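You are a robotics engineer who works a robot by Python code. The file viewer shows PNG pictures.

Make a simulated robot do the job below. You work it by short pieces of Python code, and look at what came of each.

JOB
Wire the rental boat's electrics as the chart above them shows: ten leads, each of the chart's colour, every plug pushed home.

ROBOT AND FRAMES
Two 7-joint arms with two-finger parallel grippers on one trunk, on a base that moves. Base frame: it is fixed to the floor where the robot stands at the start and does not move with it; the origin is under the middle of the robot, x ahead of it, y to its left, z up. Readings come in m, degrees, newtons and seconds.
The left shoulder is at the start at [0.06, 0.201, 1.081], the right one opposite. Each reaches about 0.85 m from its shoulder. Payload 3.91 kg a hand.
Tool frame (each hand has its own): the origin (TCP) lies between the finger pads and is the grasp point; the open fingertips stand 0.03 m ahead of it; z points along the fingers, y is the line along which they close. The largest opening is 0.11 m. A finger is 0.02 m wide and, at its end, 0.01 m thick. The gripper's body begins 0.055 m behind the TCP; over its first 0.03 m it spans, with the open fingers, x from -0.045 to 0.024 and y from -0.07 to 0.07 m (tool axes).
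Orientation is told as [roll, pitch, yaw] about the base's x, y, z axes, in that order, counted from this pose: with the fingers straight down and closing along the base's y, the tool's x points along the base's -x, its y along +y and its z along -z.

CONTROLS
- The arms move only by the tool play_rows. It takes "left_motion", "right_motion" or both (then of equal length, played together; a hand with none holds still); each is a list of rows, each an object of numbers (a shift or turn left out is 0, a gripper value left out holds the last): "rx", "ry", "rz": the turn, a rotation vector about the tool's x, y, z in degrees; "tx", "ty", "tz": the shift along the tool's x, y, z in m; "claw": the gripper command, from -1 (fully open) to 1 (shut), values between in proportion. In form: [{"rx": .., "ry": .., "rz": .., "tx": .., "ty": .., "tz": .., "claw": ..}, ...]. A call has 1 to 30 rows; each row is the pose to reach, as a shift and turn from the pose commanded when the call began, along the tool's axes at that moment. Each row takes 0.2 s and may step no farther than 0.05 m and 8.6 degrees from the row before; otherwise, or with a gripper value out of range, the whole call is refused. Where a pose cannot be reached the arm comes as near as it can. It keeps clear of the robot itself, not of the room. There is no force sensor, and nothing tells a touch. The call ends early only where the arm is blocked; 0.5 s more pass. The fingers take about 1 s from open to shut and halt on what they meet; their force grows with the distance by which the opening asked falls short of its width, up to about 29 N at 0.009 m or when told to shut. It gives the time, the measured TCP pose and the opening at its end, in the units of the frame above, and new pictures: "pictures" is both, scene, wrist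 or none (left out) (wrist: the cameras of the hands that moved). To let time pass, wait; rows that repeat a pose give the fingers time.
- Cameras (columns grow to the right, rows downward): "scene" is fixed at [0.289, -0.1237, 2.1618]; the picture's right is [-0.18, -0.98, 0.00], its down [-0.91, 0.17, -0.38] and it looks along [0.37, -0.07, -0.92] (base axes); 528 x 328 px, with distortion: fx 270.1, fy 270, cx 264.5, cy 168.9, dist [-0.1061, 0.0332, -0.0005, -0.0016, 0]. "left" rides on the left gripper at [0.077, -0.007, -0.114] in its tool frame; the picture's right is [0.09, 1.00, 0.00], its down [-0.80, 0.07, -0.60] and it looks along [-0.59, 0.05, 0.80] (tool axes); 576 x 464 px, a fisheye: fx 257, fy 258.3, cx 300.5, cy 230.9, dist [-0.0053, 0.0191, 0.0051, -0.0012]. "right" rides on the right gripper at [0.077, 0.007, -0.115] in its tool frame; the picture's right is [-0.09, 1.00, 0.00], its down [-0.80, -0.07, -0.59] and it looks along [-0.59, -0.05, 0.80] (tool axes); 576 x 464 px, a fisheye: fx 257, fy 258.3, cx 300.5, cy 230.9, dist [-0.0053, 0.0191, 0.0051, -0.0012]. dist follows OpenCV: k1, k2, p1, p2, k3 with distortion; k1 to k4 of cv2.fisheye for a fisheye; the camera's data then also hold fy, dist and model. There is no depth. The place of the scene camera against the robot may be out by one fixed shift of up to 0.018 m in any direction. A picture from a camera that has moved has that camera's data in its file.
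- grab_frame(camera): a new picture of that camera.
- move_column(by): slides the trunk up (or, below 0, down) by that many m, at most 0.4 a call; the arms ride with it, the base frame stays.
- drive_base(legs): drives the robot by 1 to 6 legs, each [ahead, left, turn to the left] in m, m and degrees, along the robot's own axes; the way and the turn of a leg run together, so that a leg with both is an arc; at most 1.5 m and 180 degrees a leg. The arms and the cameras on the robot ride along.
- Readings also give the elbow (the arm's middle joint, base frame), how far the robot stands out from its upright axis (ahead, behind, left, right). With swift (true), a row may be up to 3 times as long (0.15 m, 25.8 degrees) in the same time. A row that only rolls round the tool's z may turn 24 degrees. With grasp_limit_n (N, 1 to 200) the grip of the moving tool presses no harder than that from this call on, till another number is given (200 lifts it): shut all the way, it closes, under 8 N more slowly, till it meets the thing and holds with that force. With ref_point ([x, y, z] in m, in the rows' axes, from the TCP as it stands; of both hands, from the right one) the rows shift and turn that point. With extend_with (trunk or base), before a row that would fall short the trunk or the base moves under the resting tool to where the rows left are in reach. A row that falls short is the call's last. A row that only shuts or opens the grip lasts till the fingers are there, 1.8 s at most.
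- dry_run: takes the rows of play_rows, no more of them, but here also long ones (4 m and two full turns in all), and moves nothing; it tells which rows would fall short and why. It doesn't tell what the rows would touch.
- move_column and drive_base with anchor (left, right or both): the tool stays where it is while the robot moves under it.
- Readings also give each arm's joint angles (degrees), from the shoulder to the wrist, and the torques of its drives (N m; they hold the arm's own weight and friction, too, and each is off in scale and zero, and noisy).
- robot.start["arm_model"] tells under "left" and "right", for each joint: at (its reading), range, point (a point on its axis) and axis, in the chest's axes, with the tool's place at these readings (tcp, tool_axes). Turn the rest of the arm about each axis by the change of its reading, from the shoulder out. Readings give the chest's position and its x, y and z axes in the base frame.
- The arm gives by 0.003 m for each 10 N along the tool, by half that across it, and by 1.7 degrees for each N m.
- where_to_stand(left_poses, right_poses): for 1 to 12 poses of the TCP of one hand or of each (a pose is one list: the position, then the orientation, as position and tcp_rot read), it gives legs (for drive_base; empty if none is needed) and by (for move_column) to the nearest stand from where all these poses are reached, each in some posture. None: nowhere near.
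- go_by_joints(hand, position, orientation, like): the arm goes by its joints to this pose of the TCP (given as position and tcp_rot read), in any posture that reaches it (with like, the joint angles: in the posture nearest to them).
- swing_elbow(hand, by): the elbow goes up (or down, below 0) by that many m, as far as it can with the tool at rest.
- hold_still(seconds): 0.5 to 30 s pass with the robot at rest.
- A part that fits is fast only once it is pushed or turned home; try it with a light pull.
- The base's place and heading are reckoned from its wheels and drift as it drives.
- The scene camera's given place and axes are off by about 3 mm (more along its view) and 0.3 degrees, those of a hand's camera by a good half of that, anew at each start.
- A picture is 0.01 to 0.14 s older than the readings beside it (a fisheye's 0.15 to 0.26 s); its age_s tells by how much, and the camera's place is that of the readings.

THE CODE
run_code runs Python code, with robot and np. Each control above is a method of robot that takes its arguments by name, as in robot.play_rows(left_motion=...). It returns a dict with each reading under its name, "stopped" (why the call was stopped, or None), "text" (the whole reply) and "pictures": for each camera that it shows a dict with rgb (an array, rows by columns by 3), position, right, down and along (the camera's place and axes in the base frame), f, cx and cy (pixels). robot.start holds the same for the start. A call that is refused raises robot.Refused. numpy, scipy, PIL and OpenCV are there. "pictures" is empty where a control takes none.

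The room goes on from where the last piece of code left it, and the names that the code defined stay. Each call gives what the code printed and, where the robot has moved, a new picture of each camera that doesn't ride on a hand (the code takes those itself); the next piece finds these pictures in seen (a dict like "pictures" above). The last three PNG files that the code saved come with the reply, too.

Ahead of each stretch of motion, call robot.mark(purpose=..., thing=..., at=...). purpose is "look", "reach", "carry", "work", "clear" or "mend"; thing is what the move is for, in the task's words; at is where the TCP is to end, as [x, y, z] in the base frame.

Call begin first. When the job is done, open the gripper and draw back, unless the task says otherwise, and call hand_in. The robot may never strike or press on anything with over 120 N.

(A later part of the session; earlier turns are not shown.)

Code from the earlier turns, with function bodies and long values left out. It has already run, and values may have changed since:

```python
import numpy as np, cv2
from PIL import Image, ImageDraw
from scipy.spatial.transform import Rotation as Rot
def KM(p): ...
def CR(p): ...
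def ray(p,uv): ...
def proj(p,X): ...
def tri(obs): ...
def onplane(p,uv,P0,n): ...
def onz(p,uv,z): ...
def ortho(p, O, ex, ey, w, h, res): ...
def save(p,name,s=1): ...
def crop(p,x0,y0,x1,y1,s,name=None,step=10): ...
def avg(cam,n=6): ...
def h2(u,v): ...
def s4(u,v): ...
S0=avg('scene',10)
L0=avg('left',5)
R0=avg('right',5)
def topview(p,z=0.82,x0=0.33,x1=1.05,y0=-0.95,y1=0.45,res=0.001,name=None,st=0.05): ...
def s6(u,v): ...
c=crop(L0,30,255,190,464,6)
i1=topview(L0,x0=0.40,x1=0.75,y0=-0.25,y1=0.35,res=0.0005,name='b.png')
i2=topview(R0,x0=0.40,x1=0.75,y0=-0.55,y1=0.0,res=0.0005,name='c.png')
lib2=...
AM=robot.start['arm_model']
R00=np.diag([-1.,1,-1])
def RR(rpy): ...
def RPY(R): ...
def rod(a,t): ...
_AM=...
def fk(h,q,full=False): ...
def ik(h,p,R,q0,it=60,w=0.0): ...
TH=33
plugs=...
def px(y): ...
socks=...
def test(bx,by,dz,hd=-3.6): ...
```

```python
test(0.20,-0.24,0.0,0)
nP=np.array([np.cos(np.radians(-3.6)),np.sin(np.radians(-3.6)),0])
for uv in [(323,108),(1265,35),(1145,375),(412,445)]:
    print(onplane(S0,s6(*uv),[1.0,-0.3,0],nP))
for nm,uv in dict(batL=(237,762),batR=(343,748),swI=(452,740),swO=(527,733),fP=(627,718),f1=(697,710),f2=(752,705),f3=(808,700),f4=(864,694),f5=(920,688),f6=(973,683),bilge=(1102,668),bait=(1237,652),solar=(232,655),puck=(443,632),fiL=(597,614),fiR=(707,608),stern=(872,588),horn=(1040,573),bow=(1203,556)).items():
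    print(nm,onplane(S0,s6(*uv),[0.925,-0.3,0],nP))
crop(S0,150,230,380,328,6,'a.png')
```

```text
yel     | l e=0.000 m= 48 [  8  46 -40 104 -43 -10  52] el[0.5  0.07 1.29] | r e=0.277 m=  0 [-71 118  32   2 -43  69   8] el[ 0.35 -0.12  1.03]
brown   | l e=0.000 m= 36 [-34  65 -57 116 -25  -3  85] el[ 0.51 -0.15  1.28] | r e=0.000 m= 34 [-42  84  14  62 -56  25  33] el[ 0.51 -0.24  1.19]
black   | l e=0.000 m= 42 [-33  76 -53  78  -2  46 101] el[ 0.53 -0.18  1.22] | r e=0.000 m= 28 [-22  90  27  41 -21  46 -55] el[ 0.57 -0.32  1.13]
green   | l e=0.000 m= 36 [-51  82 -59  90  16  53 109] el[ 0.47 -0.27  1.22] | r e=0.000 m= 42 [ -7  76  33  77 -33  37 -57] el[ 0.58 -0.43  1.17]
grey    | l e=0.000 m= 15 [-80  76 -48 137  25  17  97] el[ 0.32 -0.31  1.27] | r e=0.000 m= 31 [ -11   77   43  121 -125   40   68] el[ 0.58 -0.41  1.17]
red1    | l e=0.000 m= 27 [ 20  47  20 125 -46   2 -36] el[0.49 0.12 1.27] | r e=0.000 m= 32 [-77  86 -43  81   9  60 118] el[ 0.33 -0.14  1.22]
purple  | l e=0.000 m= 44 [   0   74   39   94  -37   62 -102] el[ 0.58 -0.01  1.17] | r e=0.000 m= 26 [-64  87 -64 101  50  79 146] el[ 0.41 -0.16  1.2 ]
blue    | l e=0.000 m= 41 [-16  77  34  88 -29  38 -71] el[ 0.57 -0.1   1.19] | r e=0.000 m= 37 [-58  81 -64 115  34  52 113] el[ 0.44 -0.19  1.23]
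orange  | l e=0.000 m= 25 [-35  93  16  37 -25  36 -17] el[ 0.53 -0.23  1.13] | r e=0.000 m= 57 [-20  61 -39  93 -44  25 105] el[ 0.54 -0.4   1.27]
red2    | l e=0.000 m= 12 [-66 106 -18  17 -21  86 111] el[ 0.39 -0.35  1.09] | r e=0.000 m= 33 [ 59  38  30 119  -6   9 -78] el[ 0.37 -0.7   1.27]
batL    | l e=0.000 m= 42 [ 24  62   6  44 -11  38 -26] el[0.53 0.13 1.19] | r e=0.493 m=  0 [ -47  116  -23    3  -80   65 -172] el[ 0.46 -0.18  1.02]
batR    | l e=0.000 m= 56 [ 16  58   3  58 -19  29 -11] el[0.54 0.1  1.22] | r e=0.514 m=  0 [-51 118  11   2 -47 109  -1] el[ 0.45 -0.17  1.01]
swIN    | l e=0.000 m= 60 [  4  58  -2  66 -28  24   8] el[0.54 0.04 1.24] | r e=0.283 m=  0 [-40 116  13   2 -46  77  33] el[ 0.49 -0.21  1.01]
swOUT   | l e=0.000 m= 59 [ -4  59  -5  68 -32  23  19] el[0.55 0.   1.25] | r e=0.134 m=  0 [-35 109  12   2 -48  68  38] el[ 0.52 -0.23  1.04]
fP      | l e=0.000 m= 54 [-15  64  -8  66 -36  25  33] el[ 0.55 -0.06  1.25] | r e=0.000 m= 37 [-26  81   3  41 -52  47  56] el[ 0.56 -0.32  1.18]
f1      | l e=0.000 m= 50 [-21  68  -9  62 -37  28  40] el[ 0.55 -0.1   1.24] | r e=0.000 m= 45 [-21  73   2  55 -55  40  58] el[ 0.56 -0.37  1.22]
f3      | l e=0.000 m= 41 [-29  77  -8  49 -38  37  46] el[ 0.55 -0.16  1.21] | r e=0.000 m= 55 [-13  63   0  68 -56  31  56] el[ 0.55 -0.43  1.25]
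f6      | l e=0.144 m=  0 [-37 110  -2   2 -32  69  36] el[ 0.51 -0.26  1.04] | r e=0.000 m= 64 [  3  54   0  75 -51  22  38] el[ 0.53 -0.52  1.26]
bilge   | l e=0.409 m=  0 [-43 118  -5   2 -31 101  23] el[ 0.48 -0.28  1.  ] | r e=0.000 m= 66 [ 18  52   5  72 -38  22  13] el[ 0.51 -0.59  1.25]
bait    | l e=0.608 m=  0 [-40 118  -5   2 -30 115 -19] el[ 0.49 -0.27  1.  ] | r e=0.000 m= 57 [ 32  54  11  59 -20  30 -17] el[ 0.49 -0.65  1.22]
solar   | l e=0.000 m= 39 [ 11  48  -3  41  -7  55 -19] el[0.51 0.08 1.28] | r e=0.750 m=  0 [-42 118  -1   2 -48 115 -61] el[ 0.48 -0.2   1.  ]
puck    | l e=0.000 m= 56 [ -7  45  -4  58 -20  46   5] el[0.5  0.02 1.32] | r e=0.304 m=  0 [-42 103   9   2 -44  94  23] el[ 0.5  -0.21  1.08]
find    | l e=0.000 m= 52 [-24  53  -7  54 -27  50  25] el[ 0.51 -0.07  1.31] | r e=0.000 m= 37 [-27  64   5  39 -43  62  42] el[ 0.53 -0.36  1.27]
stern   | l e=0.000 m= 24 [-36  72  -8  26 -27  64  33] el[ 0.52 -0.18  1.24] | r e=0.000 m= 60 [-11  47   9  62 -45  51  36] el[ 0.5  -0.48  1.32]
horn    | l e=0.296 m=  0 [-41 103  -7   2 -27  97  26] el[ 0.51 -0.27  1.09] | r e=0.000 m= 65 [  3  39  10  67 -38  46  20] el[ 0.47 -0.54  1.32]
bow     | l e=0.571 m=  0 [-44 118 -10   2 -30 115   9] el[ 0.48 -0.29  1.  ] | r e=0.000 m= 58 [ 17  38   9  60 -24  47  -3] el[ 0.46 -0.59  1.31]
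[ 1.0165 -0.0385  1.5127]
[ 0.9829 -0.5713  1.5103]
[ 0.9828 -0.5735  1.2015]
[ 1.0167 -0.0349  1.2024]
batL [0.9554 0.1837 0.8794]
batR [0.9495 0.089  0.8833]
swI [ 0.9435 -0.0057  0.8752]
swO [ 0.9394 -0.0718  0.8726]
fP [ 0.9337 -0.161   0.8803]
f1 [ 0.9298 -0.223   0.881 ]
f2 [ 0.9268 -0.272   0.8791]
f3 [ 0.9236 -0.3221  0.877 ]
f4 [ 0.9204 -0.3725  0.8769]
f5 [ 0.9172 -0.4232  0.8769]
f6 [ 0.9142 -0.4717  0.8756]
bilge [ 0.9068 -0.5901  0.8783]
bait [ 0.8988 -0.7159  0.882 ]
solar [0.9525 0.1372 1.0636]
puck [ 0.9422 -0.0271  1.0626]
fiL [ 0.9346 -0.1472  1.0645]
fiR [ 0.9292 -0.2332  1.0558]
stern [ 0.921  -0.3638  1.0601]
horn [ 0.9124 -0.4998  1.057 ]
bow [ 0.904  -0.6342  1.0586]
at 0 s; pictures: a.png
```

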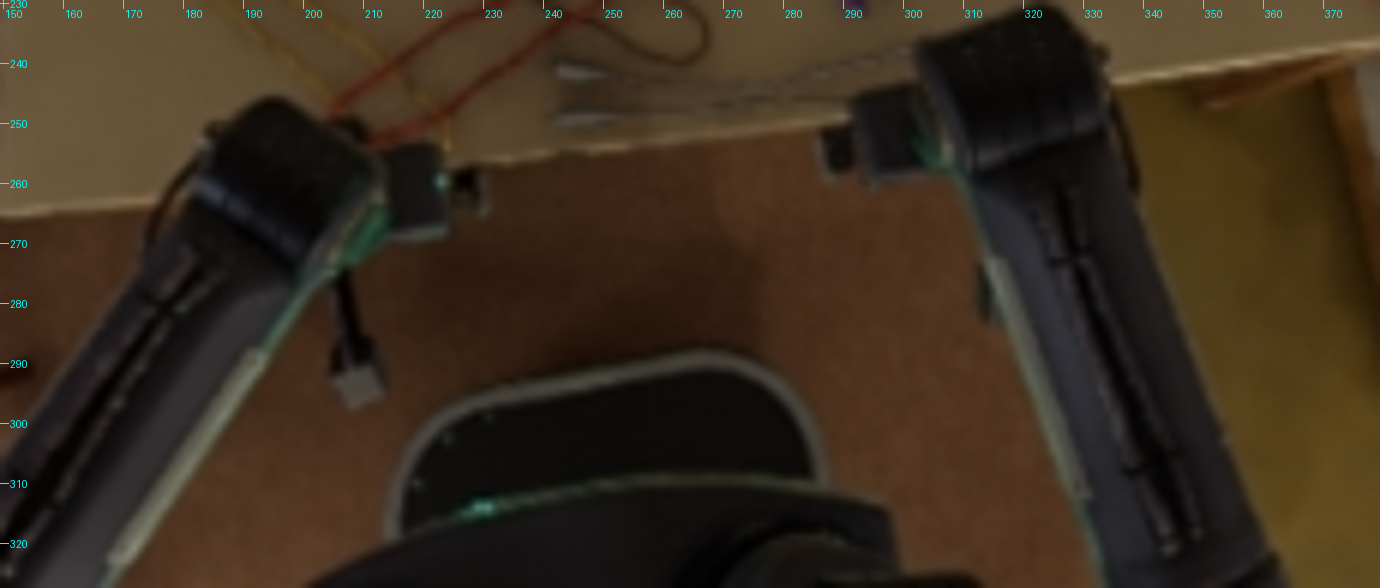

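```python
lib3=r'''
CMD={}; LAST={}; CLAW={'left':-1.0,'right':-1.0}
def meas(h,r=None):
    r=r or LAST['r']; return np.array(r[h+'_position'],float),RR(r[h+'_tcp_rot'])
def sync(r,hs=('left','right')):
    LAST['r']=r
    for h in hs: CMD[h]=meas(h,r)
def claw_of(w): return float(np.clip(1-2*w/0.11,-1,1))
def path(h,wps,vmax=0.035,wmax=7.0,n=None,ease=True):
    # wps: list of (p,R); a rounded path through them, evenly timed with soft ends
    pts=[CMD[h]]+[(np.array(p,float),R) for p,R in wps]
    P=[];Q=[]
    for (p0,R0_),(p1,R1_) in zip(pts[:-1],pts[1:]):
        rv=Rot.from_matrix(R0_.T@R1_).as_rotvec(); c=max(np.linalg.norm(p1-p0)/vmax,np.degrees(np.linalg.norm(rv))/wmax)
        m=max(int(np.ceil(c*20)),1)
        for f in np.arange(m)/m: P.append(p0+(p1-p0)*f); Q.append(R0_@Rot.from_rotvec(rv*f).as_matrix())
    P.append(pts[-1][0]); Q.append(pts[-1][1]); P=np.array(P); Q=np.array(Q); N=len(P)
    if len(pts)>2:
        P2=P.copy(); Q2=Q.copy()
        for i in range(N):
            k=min(16,i,N-1-i); P2[i]=P[i-k:i+k+1].mean(0); u,s,vt=np.linalg.svd(Q[i-k:i+k+1].mean(0)); Q2[i]=u@vt
        P,Q=P2,Q2
    need=int(np.ceil((N-1)/20+(1.5 if ease else 0)))
    n=max(n or 0,need,1)
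    v=np.ones(n)
    if ease and n>=3:
        v[0]=v[-1]=0.4
        if n>=6: v[1]=v[-2]=0.85
    s=np.cumsum(v)/v.sum()*(N-1); out=[]
    for x in s:
        i=min(int(np.floor(x)),N-2) if N>1 else 0; f=x-i
        rv=Rot.from_matrix(Q[i].T@Q[i+1]).as_rotvec()
        out.append((P[i]*(1-f)+P[i+1]*f,Q[i]@Rot.from_rotvec(rv*f).as_matrix()))
    return out
def torows(h,poses,claws=None):
    p0,R0_=CMD[h]; rows=[]
    for i,(p,R) in enumerate(poses):
        t=R0_.T@(p-p0); rv=np.degrees(Rot.from_matrix(R0_.T@R).as_rotvec())
        row=dict(tx=float(t[0]),ty=float(t[1]),tz=float(t[2]),rx=float(rv[0]),ry=float(rv[1]),rz=float(rv[2]))
        if claws is not None: row['claw']=float(claws[i])
        rows.append(row)
    return rows
def rep(h):
    p,R=meas(h); pc,Rc=CMD[h]; r=LAST['r']
    print(h,'t=%.1f'%r['time'],p,RPY(R).round(1),'err mm',((p-pc)*1e3).round(1),'w',r[h+'_grip_width'],'q',r[h+'_joint angles'],'el',r[h+'_elbow'],'stop',r['stopped'])
def go(left=None,right=None,claw=None,dry=False,vmax=0.035,wmax=7.0,n=None,ease=True,quiet=False,**kw):
    W={h:w for h,w in (('left',left),('right',right)) if w is not None}; claw=claw or {}
    n=max(len(path(h,w,vmax,wmax,n,ease)) for h,w in W.items())
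    PS={h:path(h,w,vmax,wmax,n,ease) for h,w in W.items()}
    CL={h:([claw[h]]*n if np.isscalar(claw[h]) else claw[h](n)) if h in claw else None for h in W}
    if dry:
        st=max(1,int(np.ceil(n/30)))
        r=robot.dry_run(**{h+'_motion':torows(h,PS[h][::-1][::st][::-1]) for h in W}); print(n,'rows:',r['text']); return r
    nc=int(np.ceil(n/30)); ed=np.linspace(0,n,nc+1).round().astype(int)
    for a,b in zip(ed[:-1],ed[1:]):
        r=robot.play_rows(**{h+'_motion':torows(h,PS[h][a:b],None if CL[h] is None else CL[h][a:b]) for h in W},**kw)
        LAST['r']=r
        if r['stopped']:
            print('STOPPED',r['text']); sync(r,W); break
        for h in W:
            CMD[h]=PS[h][b-1]
            if CL[h] is not None: CLAW[h]=CL[h][b-1]
    if not quiet:
        for h in W: rep(h)
    return r
def grip(h,c,**kw):
    r=robot.play_rows(**{h+'_motion':[dict(claw=float(c))]},**kw); LAST['r']=r; CLAW[h]=c; rep(h); return r
PICS=[]
def shot(h,n=4,tag=''):
    rs=[robot.grab_frame(camera=h) for _ in range(n)]
    p=dict(rs[-1]['pictures'][h]); p['f32']=np.mean([r['pictures'][h]['rgb'] for r in rs],0).astype(np.float32); p['rgb']=p['f32'].round().astype(np.uint8)
    p['hand']=h; p['tag']=tag
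    if h!='scene': p['cmd']=CMD[h]; p['meas']=meas(h); p['w']=LAST['r'][h+'_grip_width']
    p['id']=len(PICS); PICS.append(p); return p
CT={'left':(np.array([0.077,-0.007,-0.114]),None),'right':(np.array([0.077,0.007,-0.115]),None)}
'''
open('lib3.py','w').write(lib3); exec(lib3)
sync(robot.start)
for h,p in (('left',L0),('right',R0)):
    tp,tR=meas(h); CT[h]=(tR.T@(p['position']-tp),tR.T@CR(p)); print(h,CT[h])
def vcam(h,tp,tR):
    M=tR@CT[h][1]; return dict(L0,position=tp+tR@CT[h][0],right=M[:,0],down=M[:,1],along=M[:,2])
chart=np.array([[1.0165,-0.0385,1.5127],[0.9829,-0.5713,1.5103],[0.9828,-0.5735,1.2015],[1.0167,-0.0349,1.2024]])
SK=dict(batL=[0.9554,0.1837,0.879],batR=[0.9495,0.089,0.879],swI=[0.9435,-0.0057,0.877],swO=[0.9394,-0.0718,0.877],fP=[0.9337,-0.161,0.877],f1=[0.9298,-0.223,0.877],f2=[0.9268,-0.272,0.877],f3=[0.9236,-0.3221,0.877],f4=[0.9204,-0.3725,0.877],f5=[0.9172,-0.4232,0.877],f6=[0.9142,-0.4717,0.877],bilge=[0.9068,-0.5901,0.878],bait=[0.8988,-0.7159,0.878],solar=[0.9525,0.1372,1.062],puck=[0.9422,-0.0271,1.062],fiL=[0.9346,-0.1472,1.062],fiR=[0.9292,-0.2332,1.062],stern=[0.921,-0.3638,1.062],horn=[0.9124,-0.4998,1.062],bow=[0.904,-0.6342,1.062])
ims=[]
for tp,rpy in [([0.56,0.22,1.2],[0,-50,0]),([0.56,0.22,1.2],[0,-50,-25]),([0.56,0.22,1.15],[0,-45,10]),([0.6,0.2,1.2],[0,-60,15])]:
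    c=vcam('left',np.array(tp),RR(rpy)); im=Image.fromarray(L0['rgb']); d=ImageDraw.Draw(im)
    d.polygon([tuple(x) for x in proj(c,chart)],outline='cyan')
    for k,v in SK.items():
        u=proj(c,v); d.ellipse([u[0]-2,u[1]-2,u[0]+2,u[1]+2],fill='yellow')
    ims.append(np.array(im))
save(np.vstack([np.hstack(ims[:2]),np.hstack(ims[2:])]),'a.png')
r=robot.grab_frame(camera='left'); print(r.keys())
```

```text
left (array([ 0.0749, -0.0062, -0.1152]), array([[ 0.0883, -0.8019, -0.5909],
       [ 0.9961,  0.0717,  0.0516],
       [ 0.001 , -0.5931,  0.8051]]))
right (array([ 0.0769,  0.0071, -0.1161]), array([[-0.0858, -0.8023, -0.5908],
       [ 0.9963, -0.0704, -0.0491],
       [-0.0022, -0.5928,  0.8053]]))
dict_keys(['stopped', 'text', 'taken', 'pictures'])
at 0 s; pictures: a.png
```

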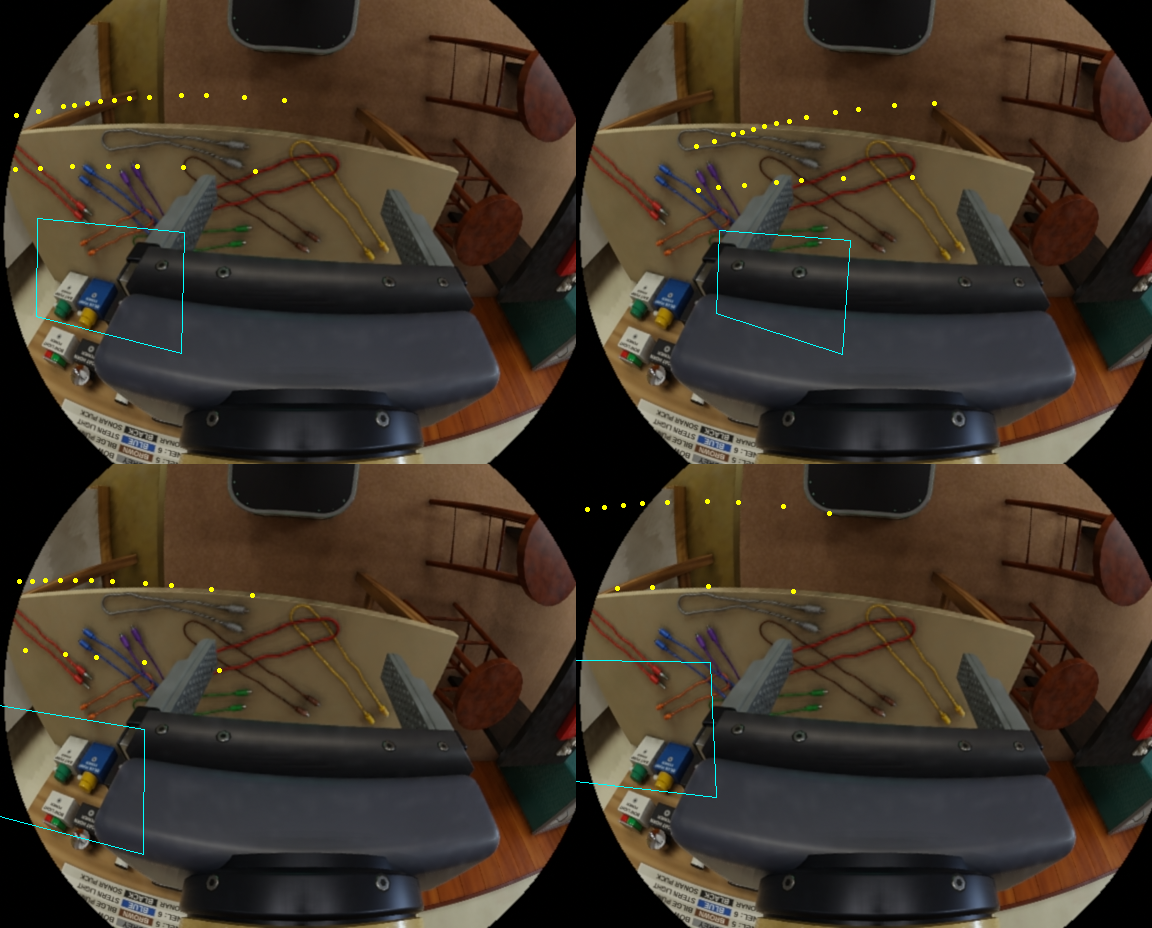

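```python
robot.mark(purpose='reach',thing='green lead',at=[0.503,-0.523,1.21])
r=robot.drive_base(legs=[[0.15,-0.25,0]]); print(r['text']); sync(r)
L1=shot('left'); R1=shot('right')
for h,p in (('left',L1),('right',R1)):
    tp,tR=meas(h); print(h,tR.T@(p['position']-tp),Rot.from_matrix(CT[h][1].T@tR.T@CR(p)).as_rotvec(degrees=True))
i1=topview(L1,x1=0.95,x0=0.38);i2=topview(R1,x1=0.95,x0=0.38)
Image.fromarray(np.vstack([i1,i2])).save('b.png')
save(np.hstack([L1['rgb'][::-1,::-1],R1['rgb'][::-1,::-1]]),'a.png',1.5)
```

```text
time: 2.4
left_position: [0.5228, -0.1959, 1.1668]
left_tcp_rot: [0.1, 0.0, 0.0]
left_grip_width: 0.1097
left_joint angles: [-33.2, 16.5, 4.7, 93.0, -17.1, 83.6, 41.7]
left_joint torques: [-2.4, -8.48, 1.1, -5.52, 0.01, 0.06, 0.08]
left_elbow: [0.2898, 0.0072, 1.402]
right_position: [0.5031, -0.5265, 1.2106]
right_tcp_rot: [-0.1, -0.1, -0.1]
right_grip_width: 0.1101
right_joint angles: [10.6, -3.1, 18.7, 93.2, -19.0, 92.5, 7.8]
right_joint torques: [-1.81, -5.35, 1.96, -5.99, 0.01, -0.06, 0.02]
right_elbow: [0.1925, -0.5664, 1.3962]
trunk travel left (down, up): [-0.525, 0.065]
robot x, y, heading: [0.1507, -0.2512, -0.0]
stands out: [0.427, 0.287, 0.335, 0.38]
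chest position: [0.1527, -0.2536, 1.0859]
chest axes: [[1.0, -0.0001, -0.0013], [0.0001, 1.0, 0.0007], [0.0013, -0.0007, 1.0]]
left [ 0.0752 -0.0066 -0.1134] [0.0314 0.0879 0.0987]
right [ 0.0776  0.008  -0.1151] [-0.0064 -0.1392  0.1059]
at 2 s; pictures: scene, b.png, a.png
```

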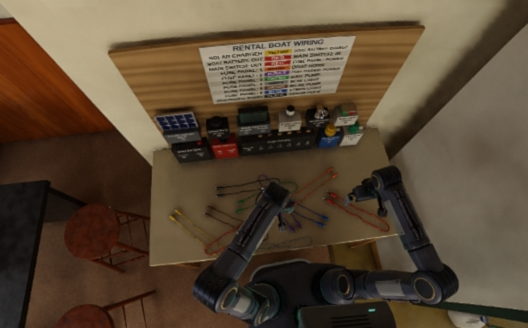

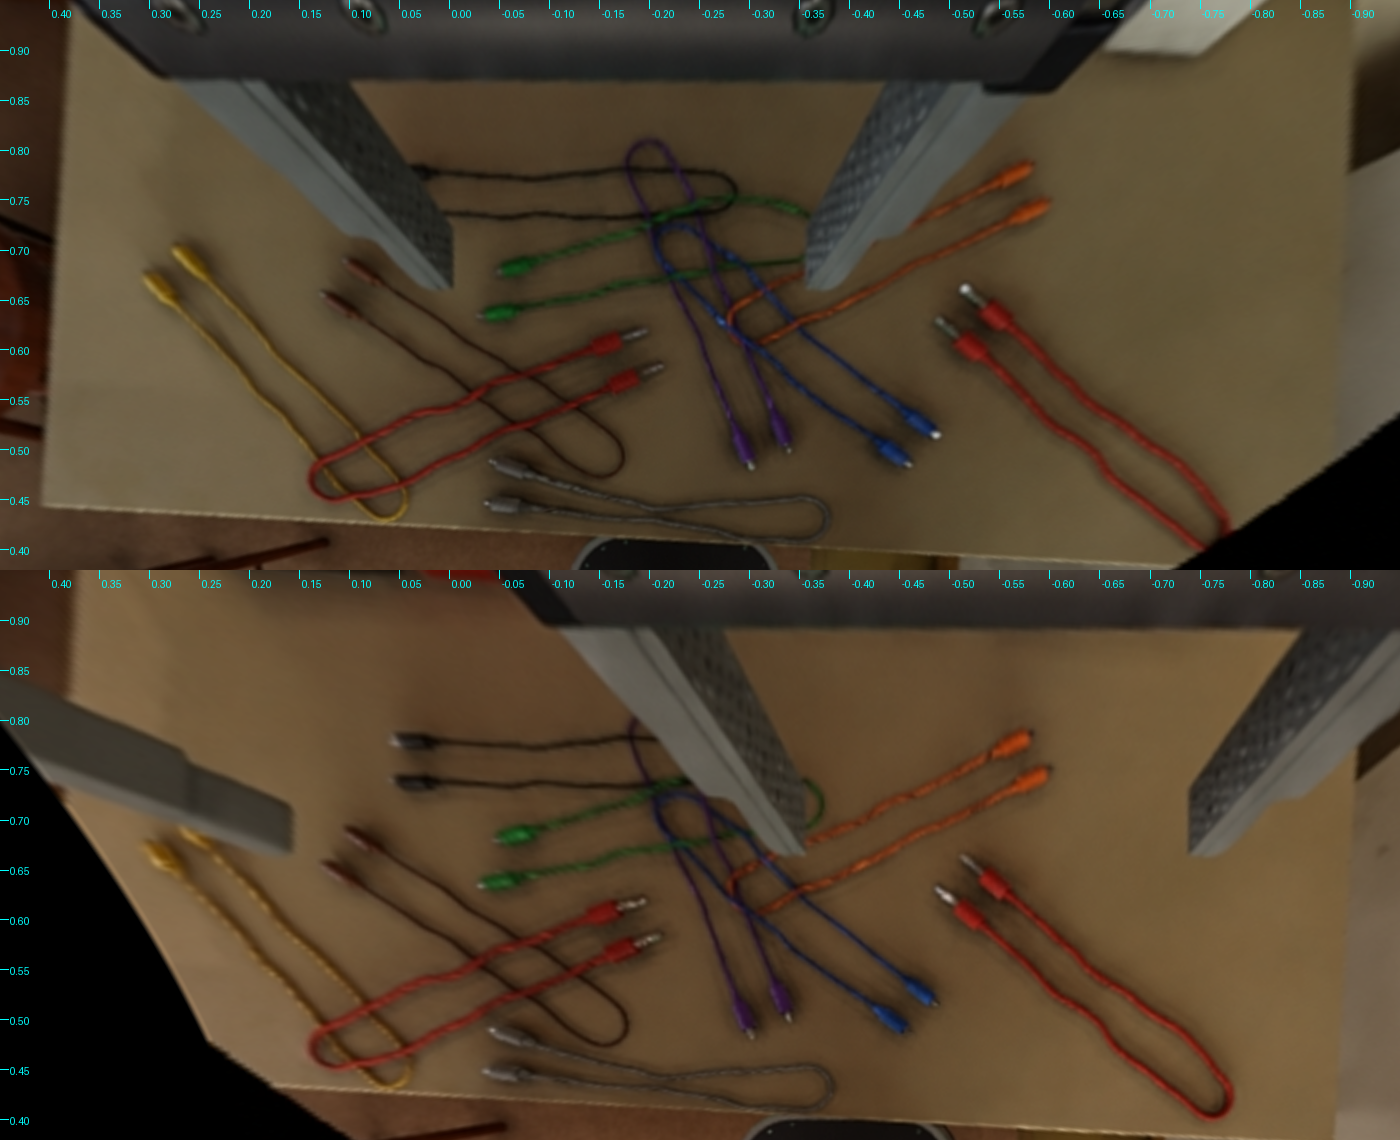

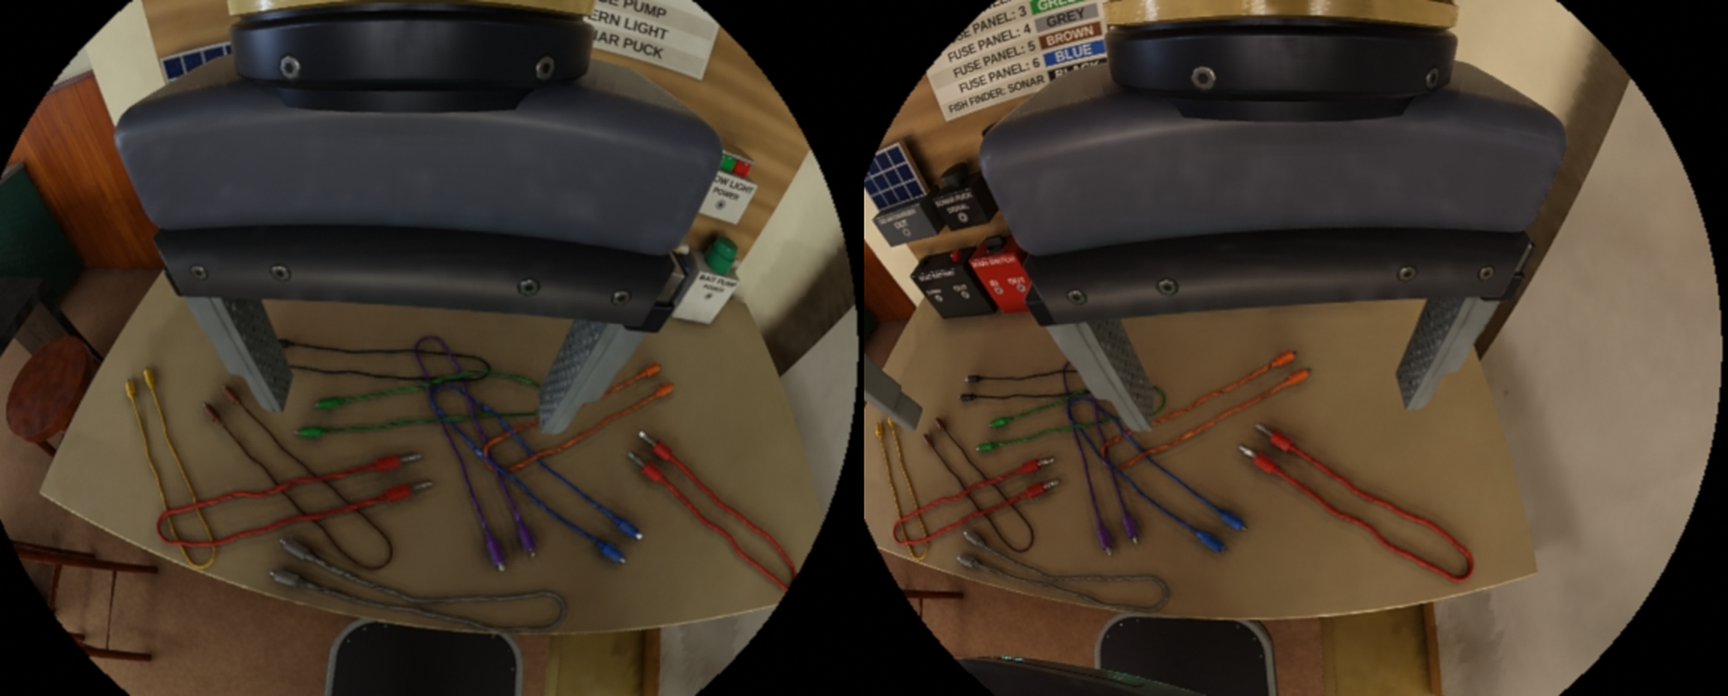

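```python
for a,b in ((L0,L1),(R0,R1)):
    print(b['position']-a['position'], Rot.from_matrix(CR(b)@CR(a).T).as_rotvec(degrees=True))
for i in range(3):
    p=robot.grab_frame(camera='left'); print(p['pictures']['left']['position'],p['pictures']['left']['along'],p['taken'],p['text'])
L1=shot('left',12); R1=shot('right',12)
def bright(im,g=0.7): return Image.fromarray((255*(np.array(im)/255.)**g).astype(np.uint8))
i1=topview(L1,x0=0.57,x1=0.83,y0=-0.39,y1=-0.13,res=0.0004); i2=topview(R1,x0=0.57,x1=0.83,y0=-0.39,y1=-0.13,res=0.0004)
bright(np.hstack([i1,i2])).save('a.png')
bright(crop(R1,440,230,576,464,5).rotate(180)).save('b.png')
```

```text
[ 0.1504 -0.2533 -0.0009] [ 0.226   0.0427 -0.0273]
[ 0.1492 -0.2528 -0.0004] [ 0.051   0.0977 -0.1677]
[ 0.4476 -0.2027  1.2802] [ 0.5903  0.0545 -0.8053]  taken
[ 0.4476 -0.2027  1.2802] [ 0.5903  0.0545 -0.8053]  taken
[ 0.4476 -0.2027  1.2802] [ 0.5903  0.0545 -0.8053]  taken
at 2 s; pictures: a.png, b.png
```

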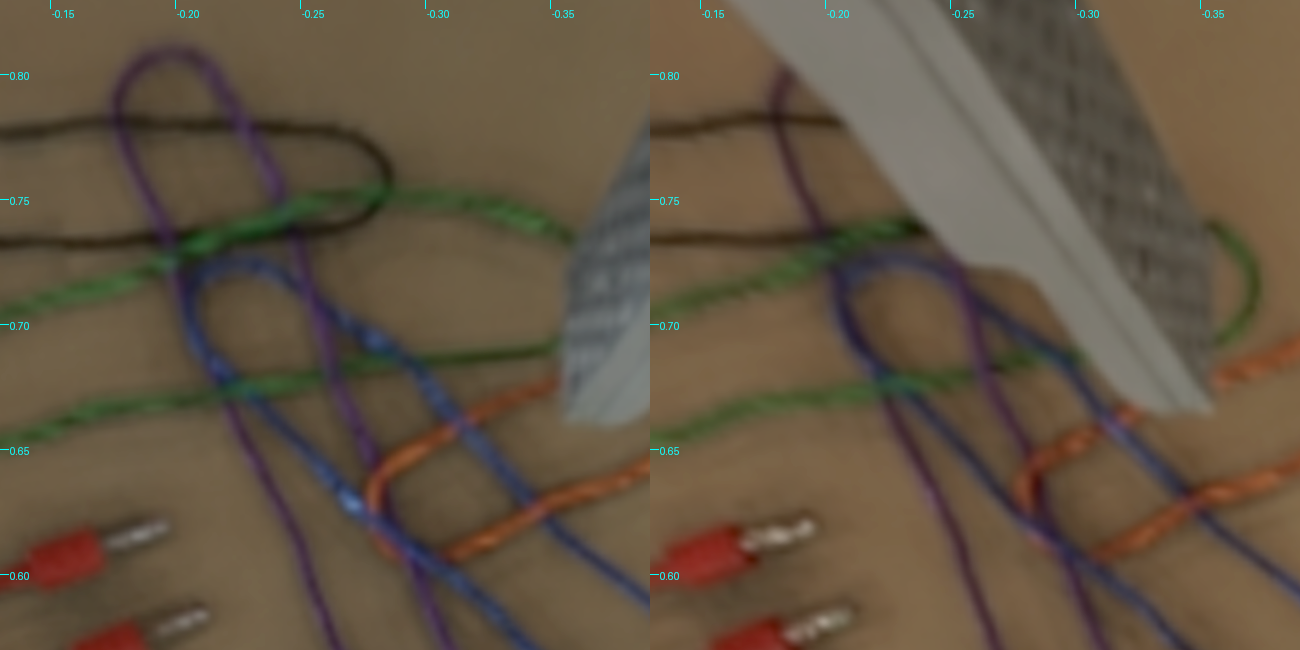

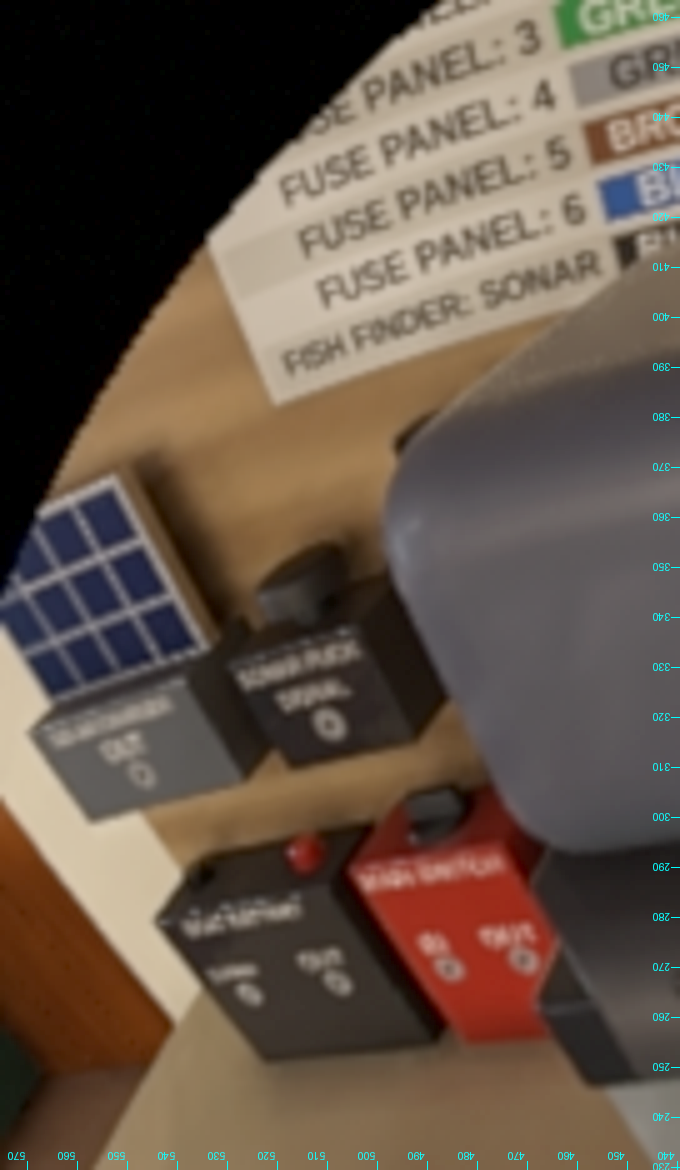

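```python
TH=33.; CORN=np.array([0.01,0,0.03]); ZT=0.814; PY=-3.6
def ev(yaw): return np.array([np.cos(np.radians(yaw)),np.sin(np.radians(yaw)),0])
Z=np.array([0,0,1.])
def at_corner(c,yaw,th=None):
    R=RR([0,-(th or TH),yaw]); return np.array(c)-R@CORN,R
c=np.array([0.683,-0.065,ZT+0.09])-0.006*ev(104)
pr=at_corner(c,104); print(pr[0])
pl=(np.array([0.55,0.22,1.22]),RR([0,-58,3]))
mid=(np.array([0.62,-0.25,1.06]),RR([0,-22,65]))
go(left=[pl],right=[mid,pr],dry=True)
```

```text
[ 0.6864 -0.0785  0.9346]
18 rows: every row is in reach
at 2 s; pictures: scene
```

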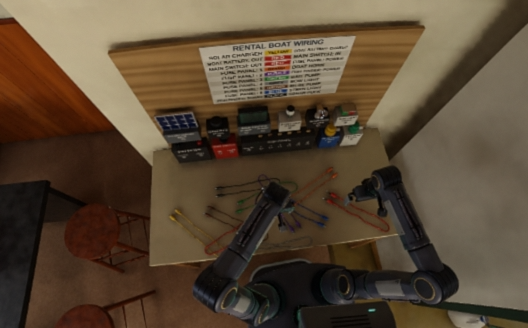

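```python
robot.mark(purpose='reach',thing='green lead, first plug',at=pr[0].tolist())
r=go(left=[pl],right=[mid,pr],claw={'right':claw_of(0.034)})
print(r['text'])
L2=shot('left',6); R2=shot('right',6)
save(L2['rgb'][::-1,::-1],'a.png',2); save(R2['rgb'][::-1,::-1],'b.png',2)
```

```text
left t=7.2 [0.5486 0.2205 1.218 ] [ -0.5 -57.7   3.6] err mm [-1.4  0.5 -2. ] w 0.1097 q [-32.8, -29.3, -48.1, 105.9, -24.3, 33.4, -19.5] el [0.0728, 0.1323, 1.3282] stop None
right t=7.2 [ 0.6862 -0.0767  0.9358] [  0.2 -33.2 103.7] err mm [-0.2  1.8  1.2] w 0.0341 q [-9.1, 75.7, 41.3, 58.5, -30.8, 57.2, -61.7] el [0.5321, -0.4337, 1.1784] stop None
time: 7.2
left_position: [0.5486, 0.2205, 1.218]
left_tcp_rot: [-0.5, -57.7, 3.6]
left_grip_width: 0.1097
left_joint angles: [-32.8, -29.3, -48.1, 105.9, -24.3, 33.4, -19.5]
left_joint torques: [-0.08, 5.07, 3.86, -5.04, 0.2, -0.87, 0.11]
left_elbow: [0.0728, 0.1323, 1.3282]
right_position: [0.6862, -0.0767, 0.9358]
right_tcp_rot: [0.2, -33.2, 103.7]
right_grip_width: 0.0341
right_joint angles: [-9.1, 75.7, 41.3, 58.5, -30.8, 57.2, -61.7]
right_joint torques: [-6.18, -18.8, 5.05, -2.94, 0.46, -0.41, 0.05]
right_elbow: [0.5321, -0.4337, 1.1784]
left joints allow a turn about the tool's z of: [180.0, -240.0]
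right joints allow a turn about the tool's z of: [270.0, -120.0]
trunk travel left (down, up): [-0.525, 0.065]
robot x, y, heading: [0.1506, -0.2511, -0.0]
stands out: [0.619, 0.287, 0.542, 0.287]
chest position: [0.1521, -0.2502, 1.0851]
chest axes: [[1.0, 0.0, -0.0015], [0.0, 1.0, -0.0012], [0.0015, 0.0012, 1.0]]
at 7 s; pictures: scene, a.png, b.png
```

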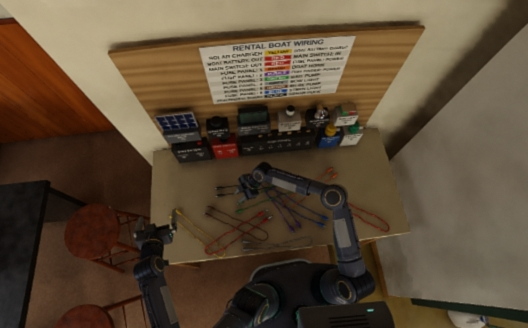

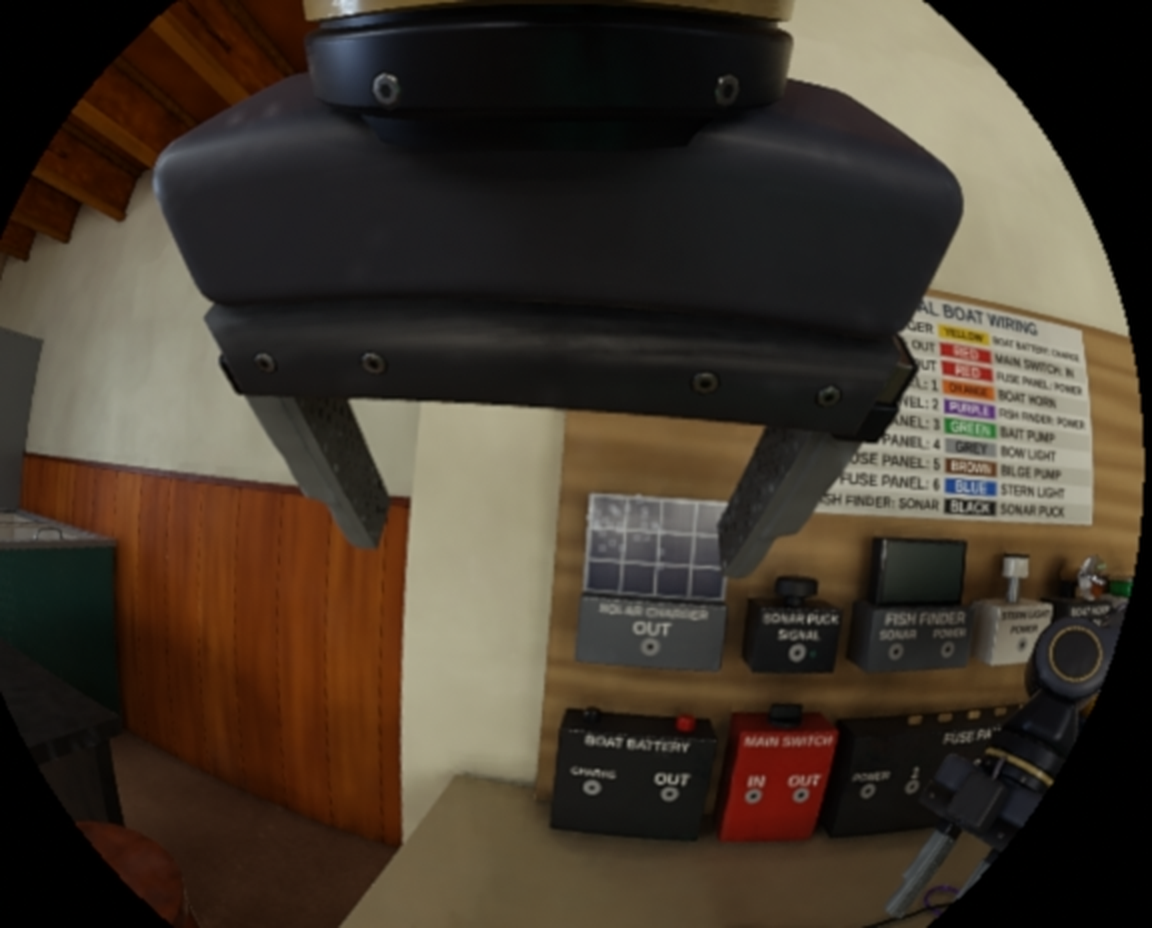

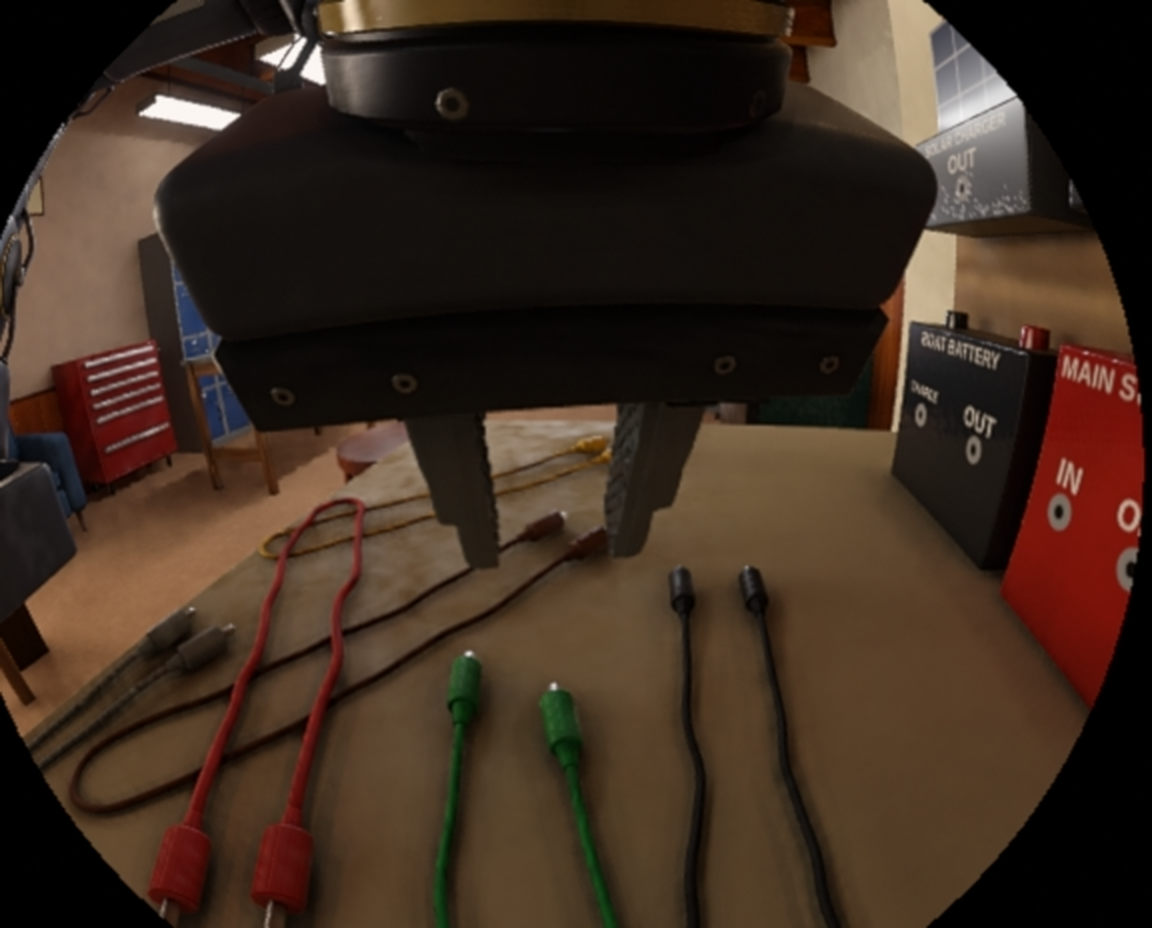

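```python
def zoom(p,x0,y0,x1,y1,s,g=0.7,pts=None,lines=None,step=10):
    a=p['f32'] if 'f32' in p else p['rgb'].astype(np.float32)
    a=a[y0:y1,x0:x1]; a=cv2.resize(a,None,fx=s,fy=s,interpolation=cv2.INTER_CUBIC)
    a=(255*np.clip(a/255,0,1)**g).astype(np.uint8)[::-1,::-1]
    im=Image.fromarray(np.ascontiguousarray(a)); d=ImageDraw.Draw(im)
    T=lambda u:((x1-u[0]-.5)*s-.5,(y1-u[1]-.5)*s-.5)
    for x in range(-(-x0//step)*step,x1,step):
        X=T((x,0))[0]; d.line([X,0,X,8],fill='cyan'); d.text((X+2,8),str(x),fill='cyan')
    for y in range(-(-y0//step)*step,y1,step):
        Y=T((0,y))[1]; d.line([0,Y,8,Y],fill='cyan'); d.text((10,Y-5),str(y),fill='cyan')
    for u in (pts if pts is not None else []):
        X,Y=T(u); d.line([X-5,Y,X+5,Y],fill='magenta'); d.line([X,Y-5,X,Y+5],fill='magenta')
    for l in (lines or []): d.line([T(u) for u in l],fill='yellow')
    return im
def fingers(p,w):
    M=CR(p)@CT[p['hand']][1].T; t=p['position']-M@np.array([0.077,0.007 if p['hand']=='right' else -0.007,-0.1145])
    return [proj(p,np.array([[.01,s*w/2,-.03],[.01,s*w/2,.03],[-.01,s*w/2,.03],[-.01,s*w/2,-.03]])@M.T+t) for s in (1,-1)]
zoom(R2,240,60,380,215,7,lines=fingers(R2,0.034)).save('a.png')
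zoom(R2,400,0,520,60,8).save('b.png')
bright(topview(R2,z=0.822,x0=0.55,x1=0.82,y0=-0.24,y1=0.14,res=0.0003,st=0.02)).save('c.png')
tp,tR=R2['meas']; print(tR.T@(R2['position']-tp),Rot.from_matrix(CT['right'][1].T@tR.T@CR(R2)).as_rotvec(degrees=True))
```

```text
[ 0.0765  0.0072 -0.1133] [-0.0786  0.042  -0.0849]
at 7 s; pictures: a.png, b.png, c.png
```

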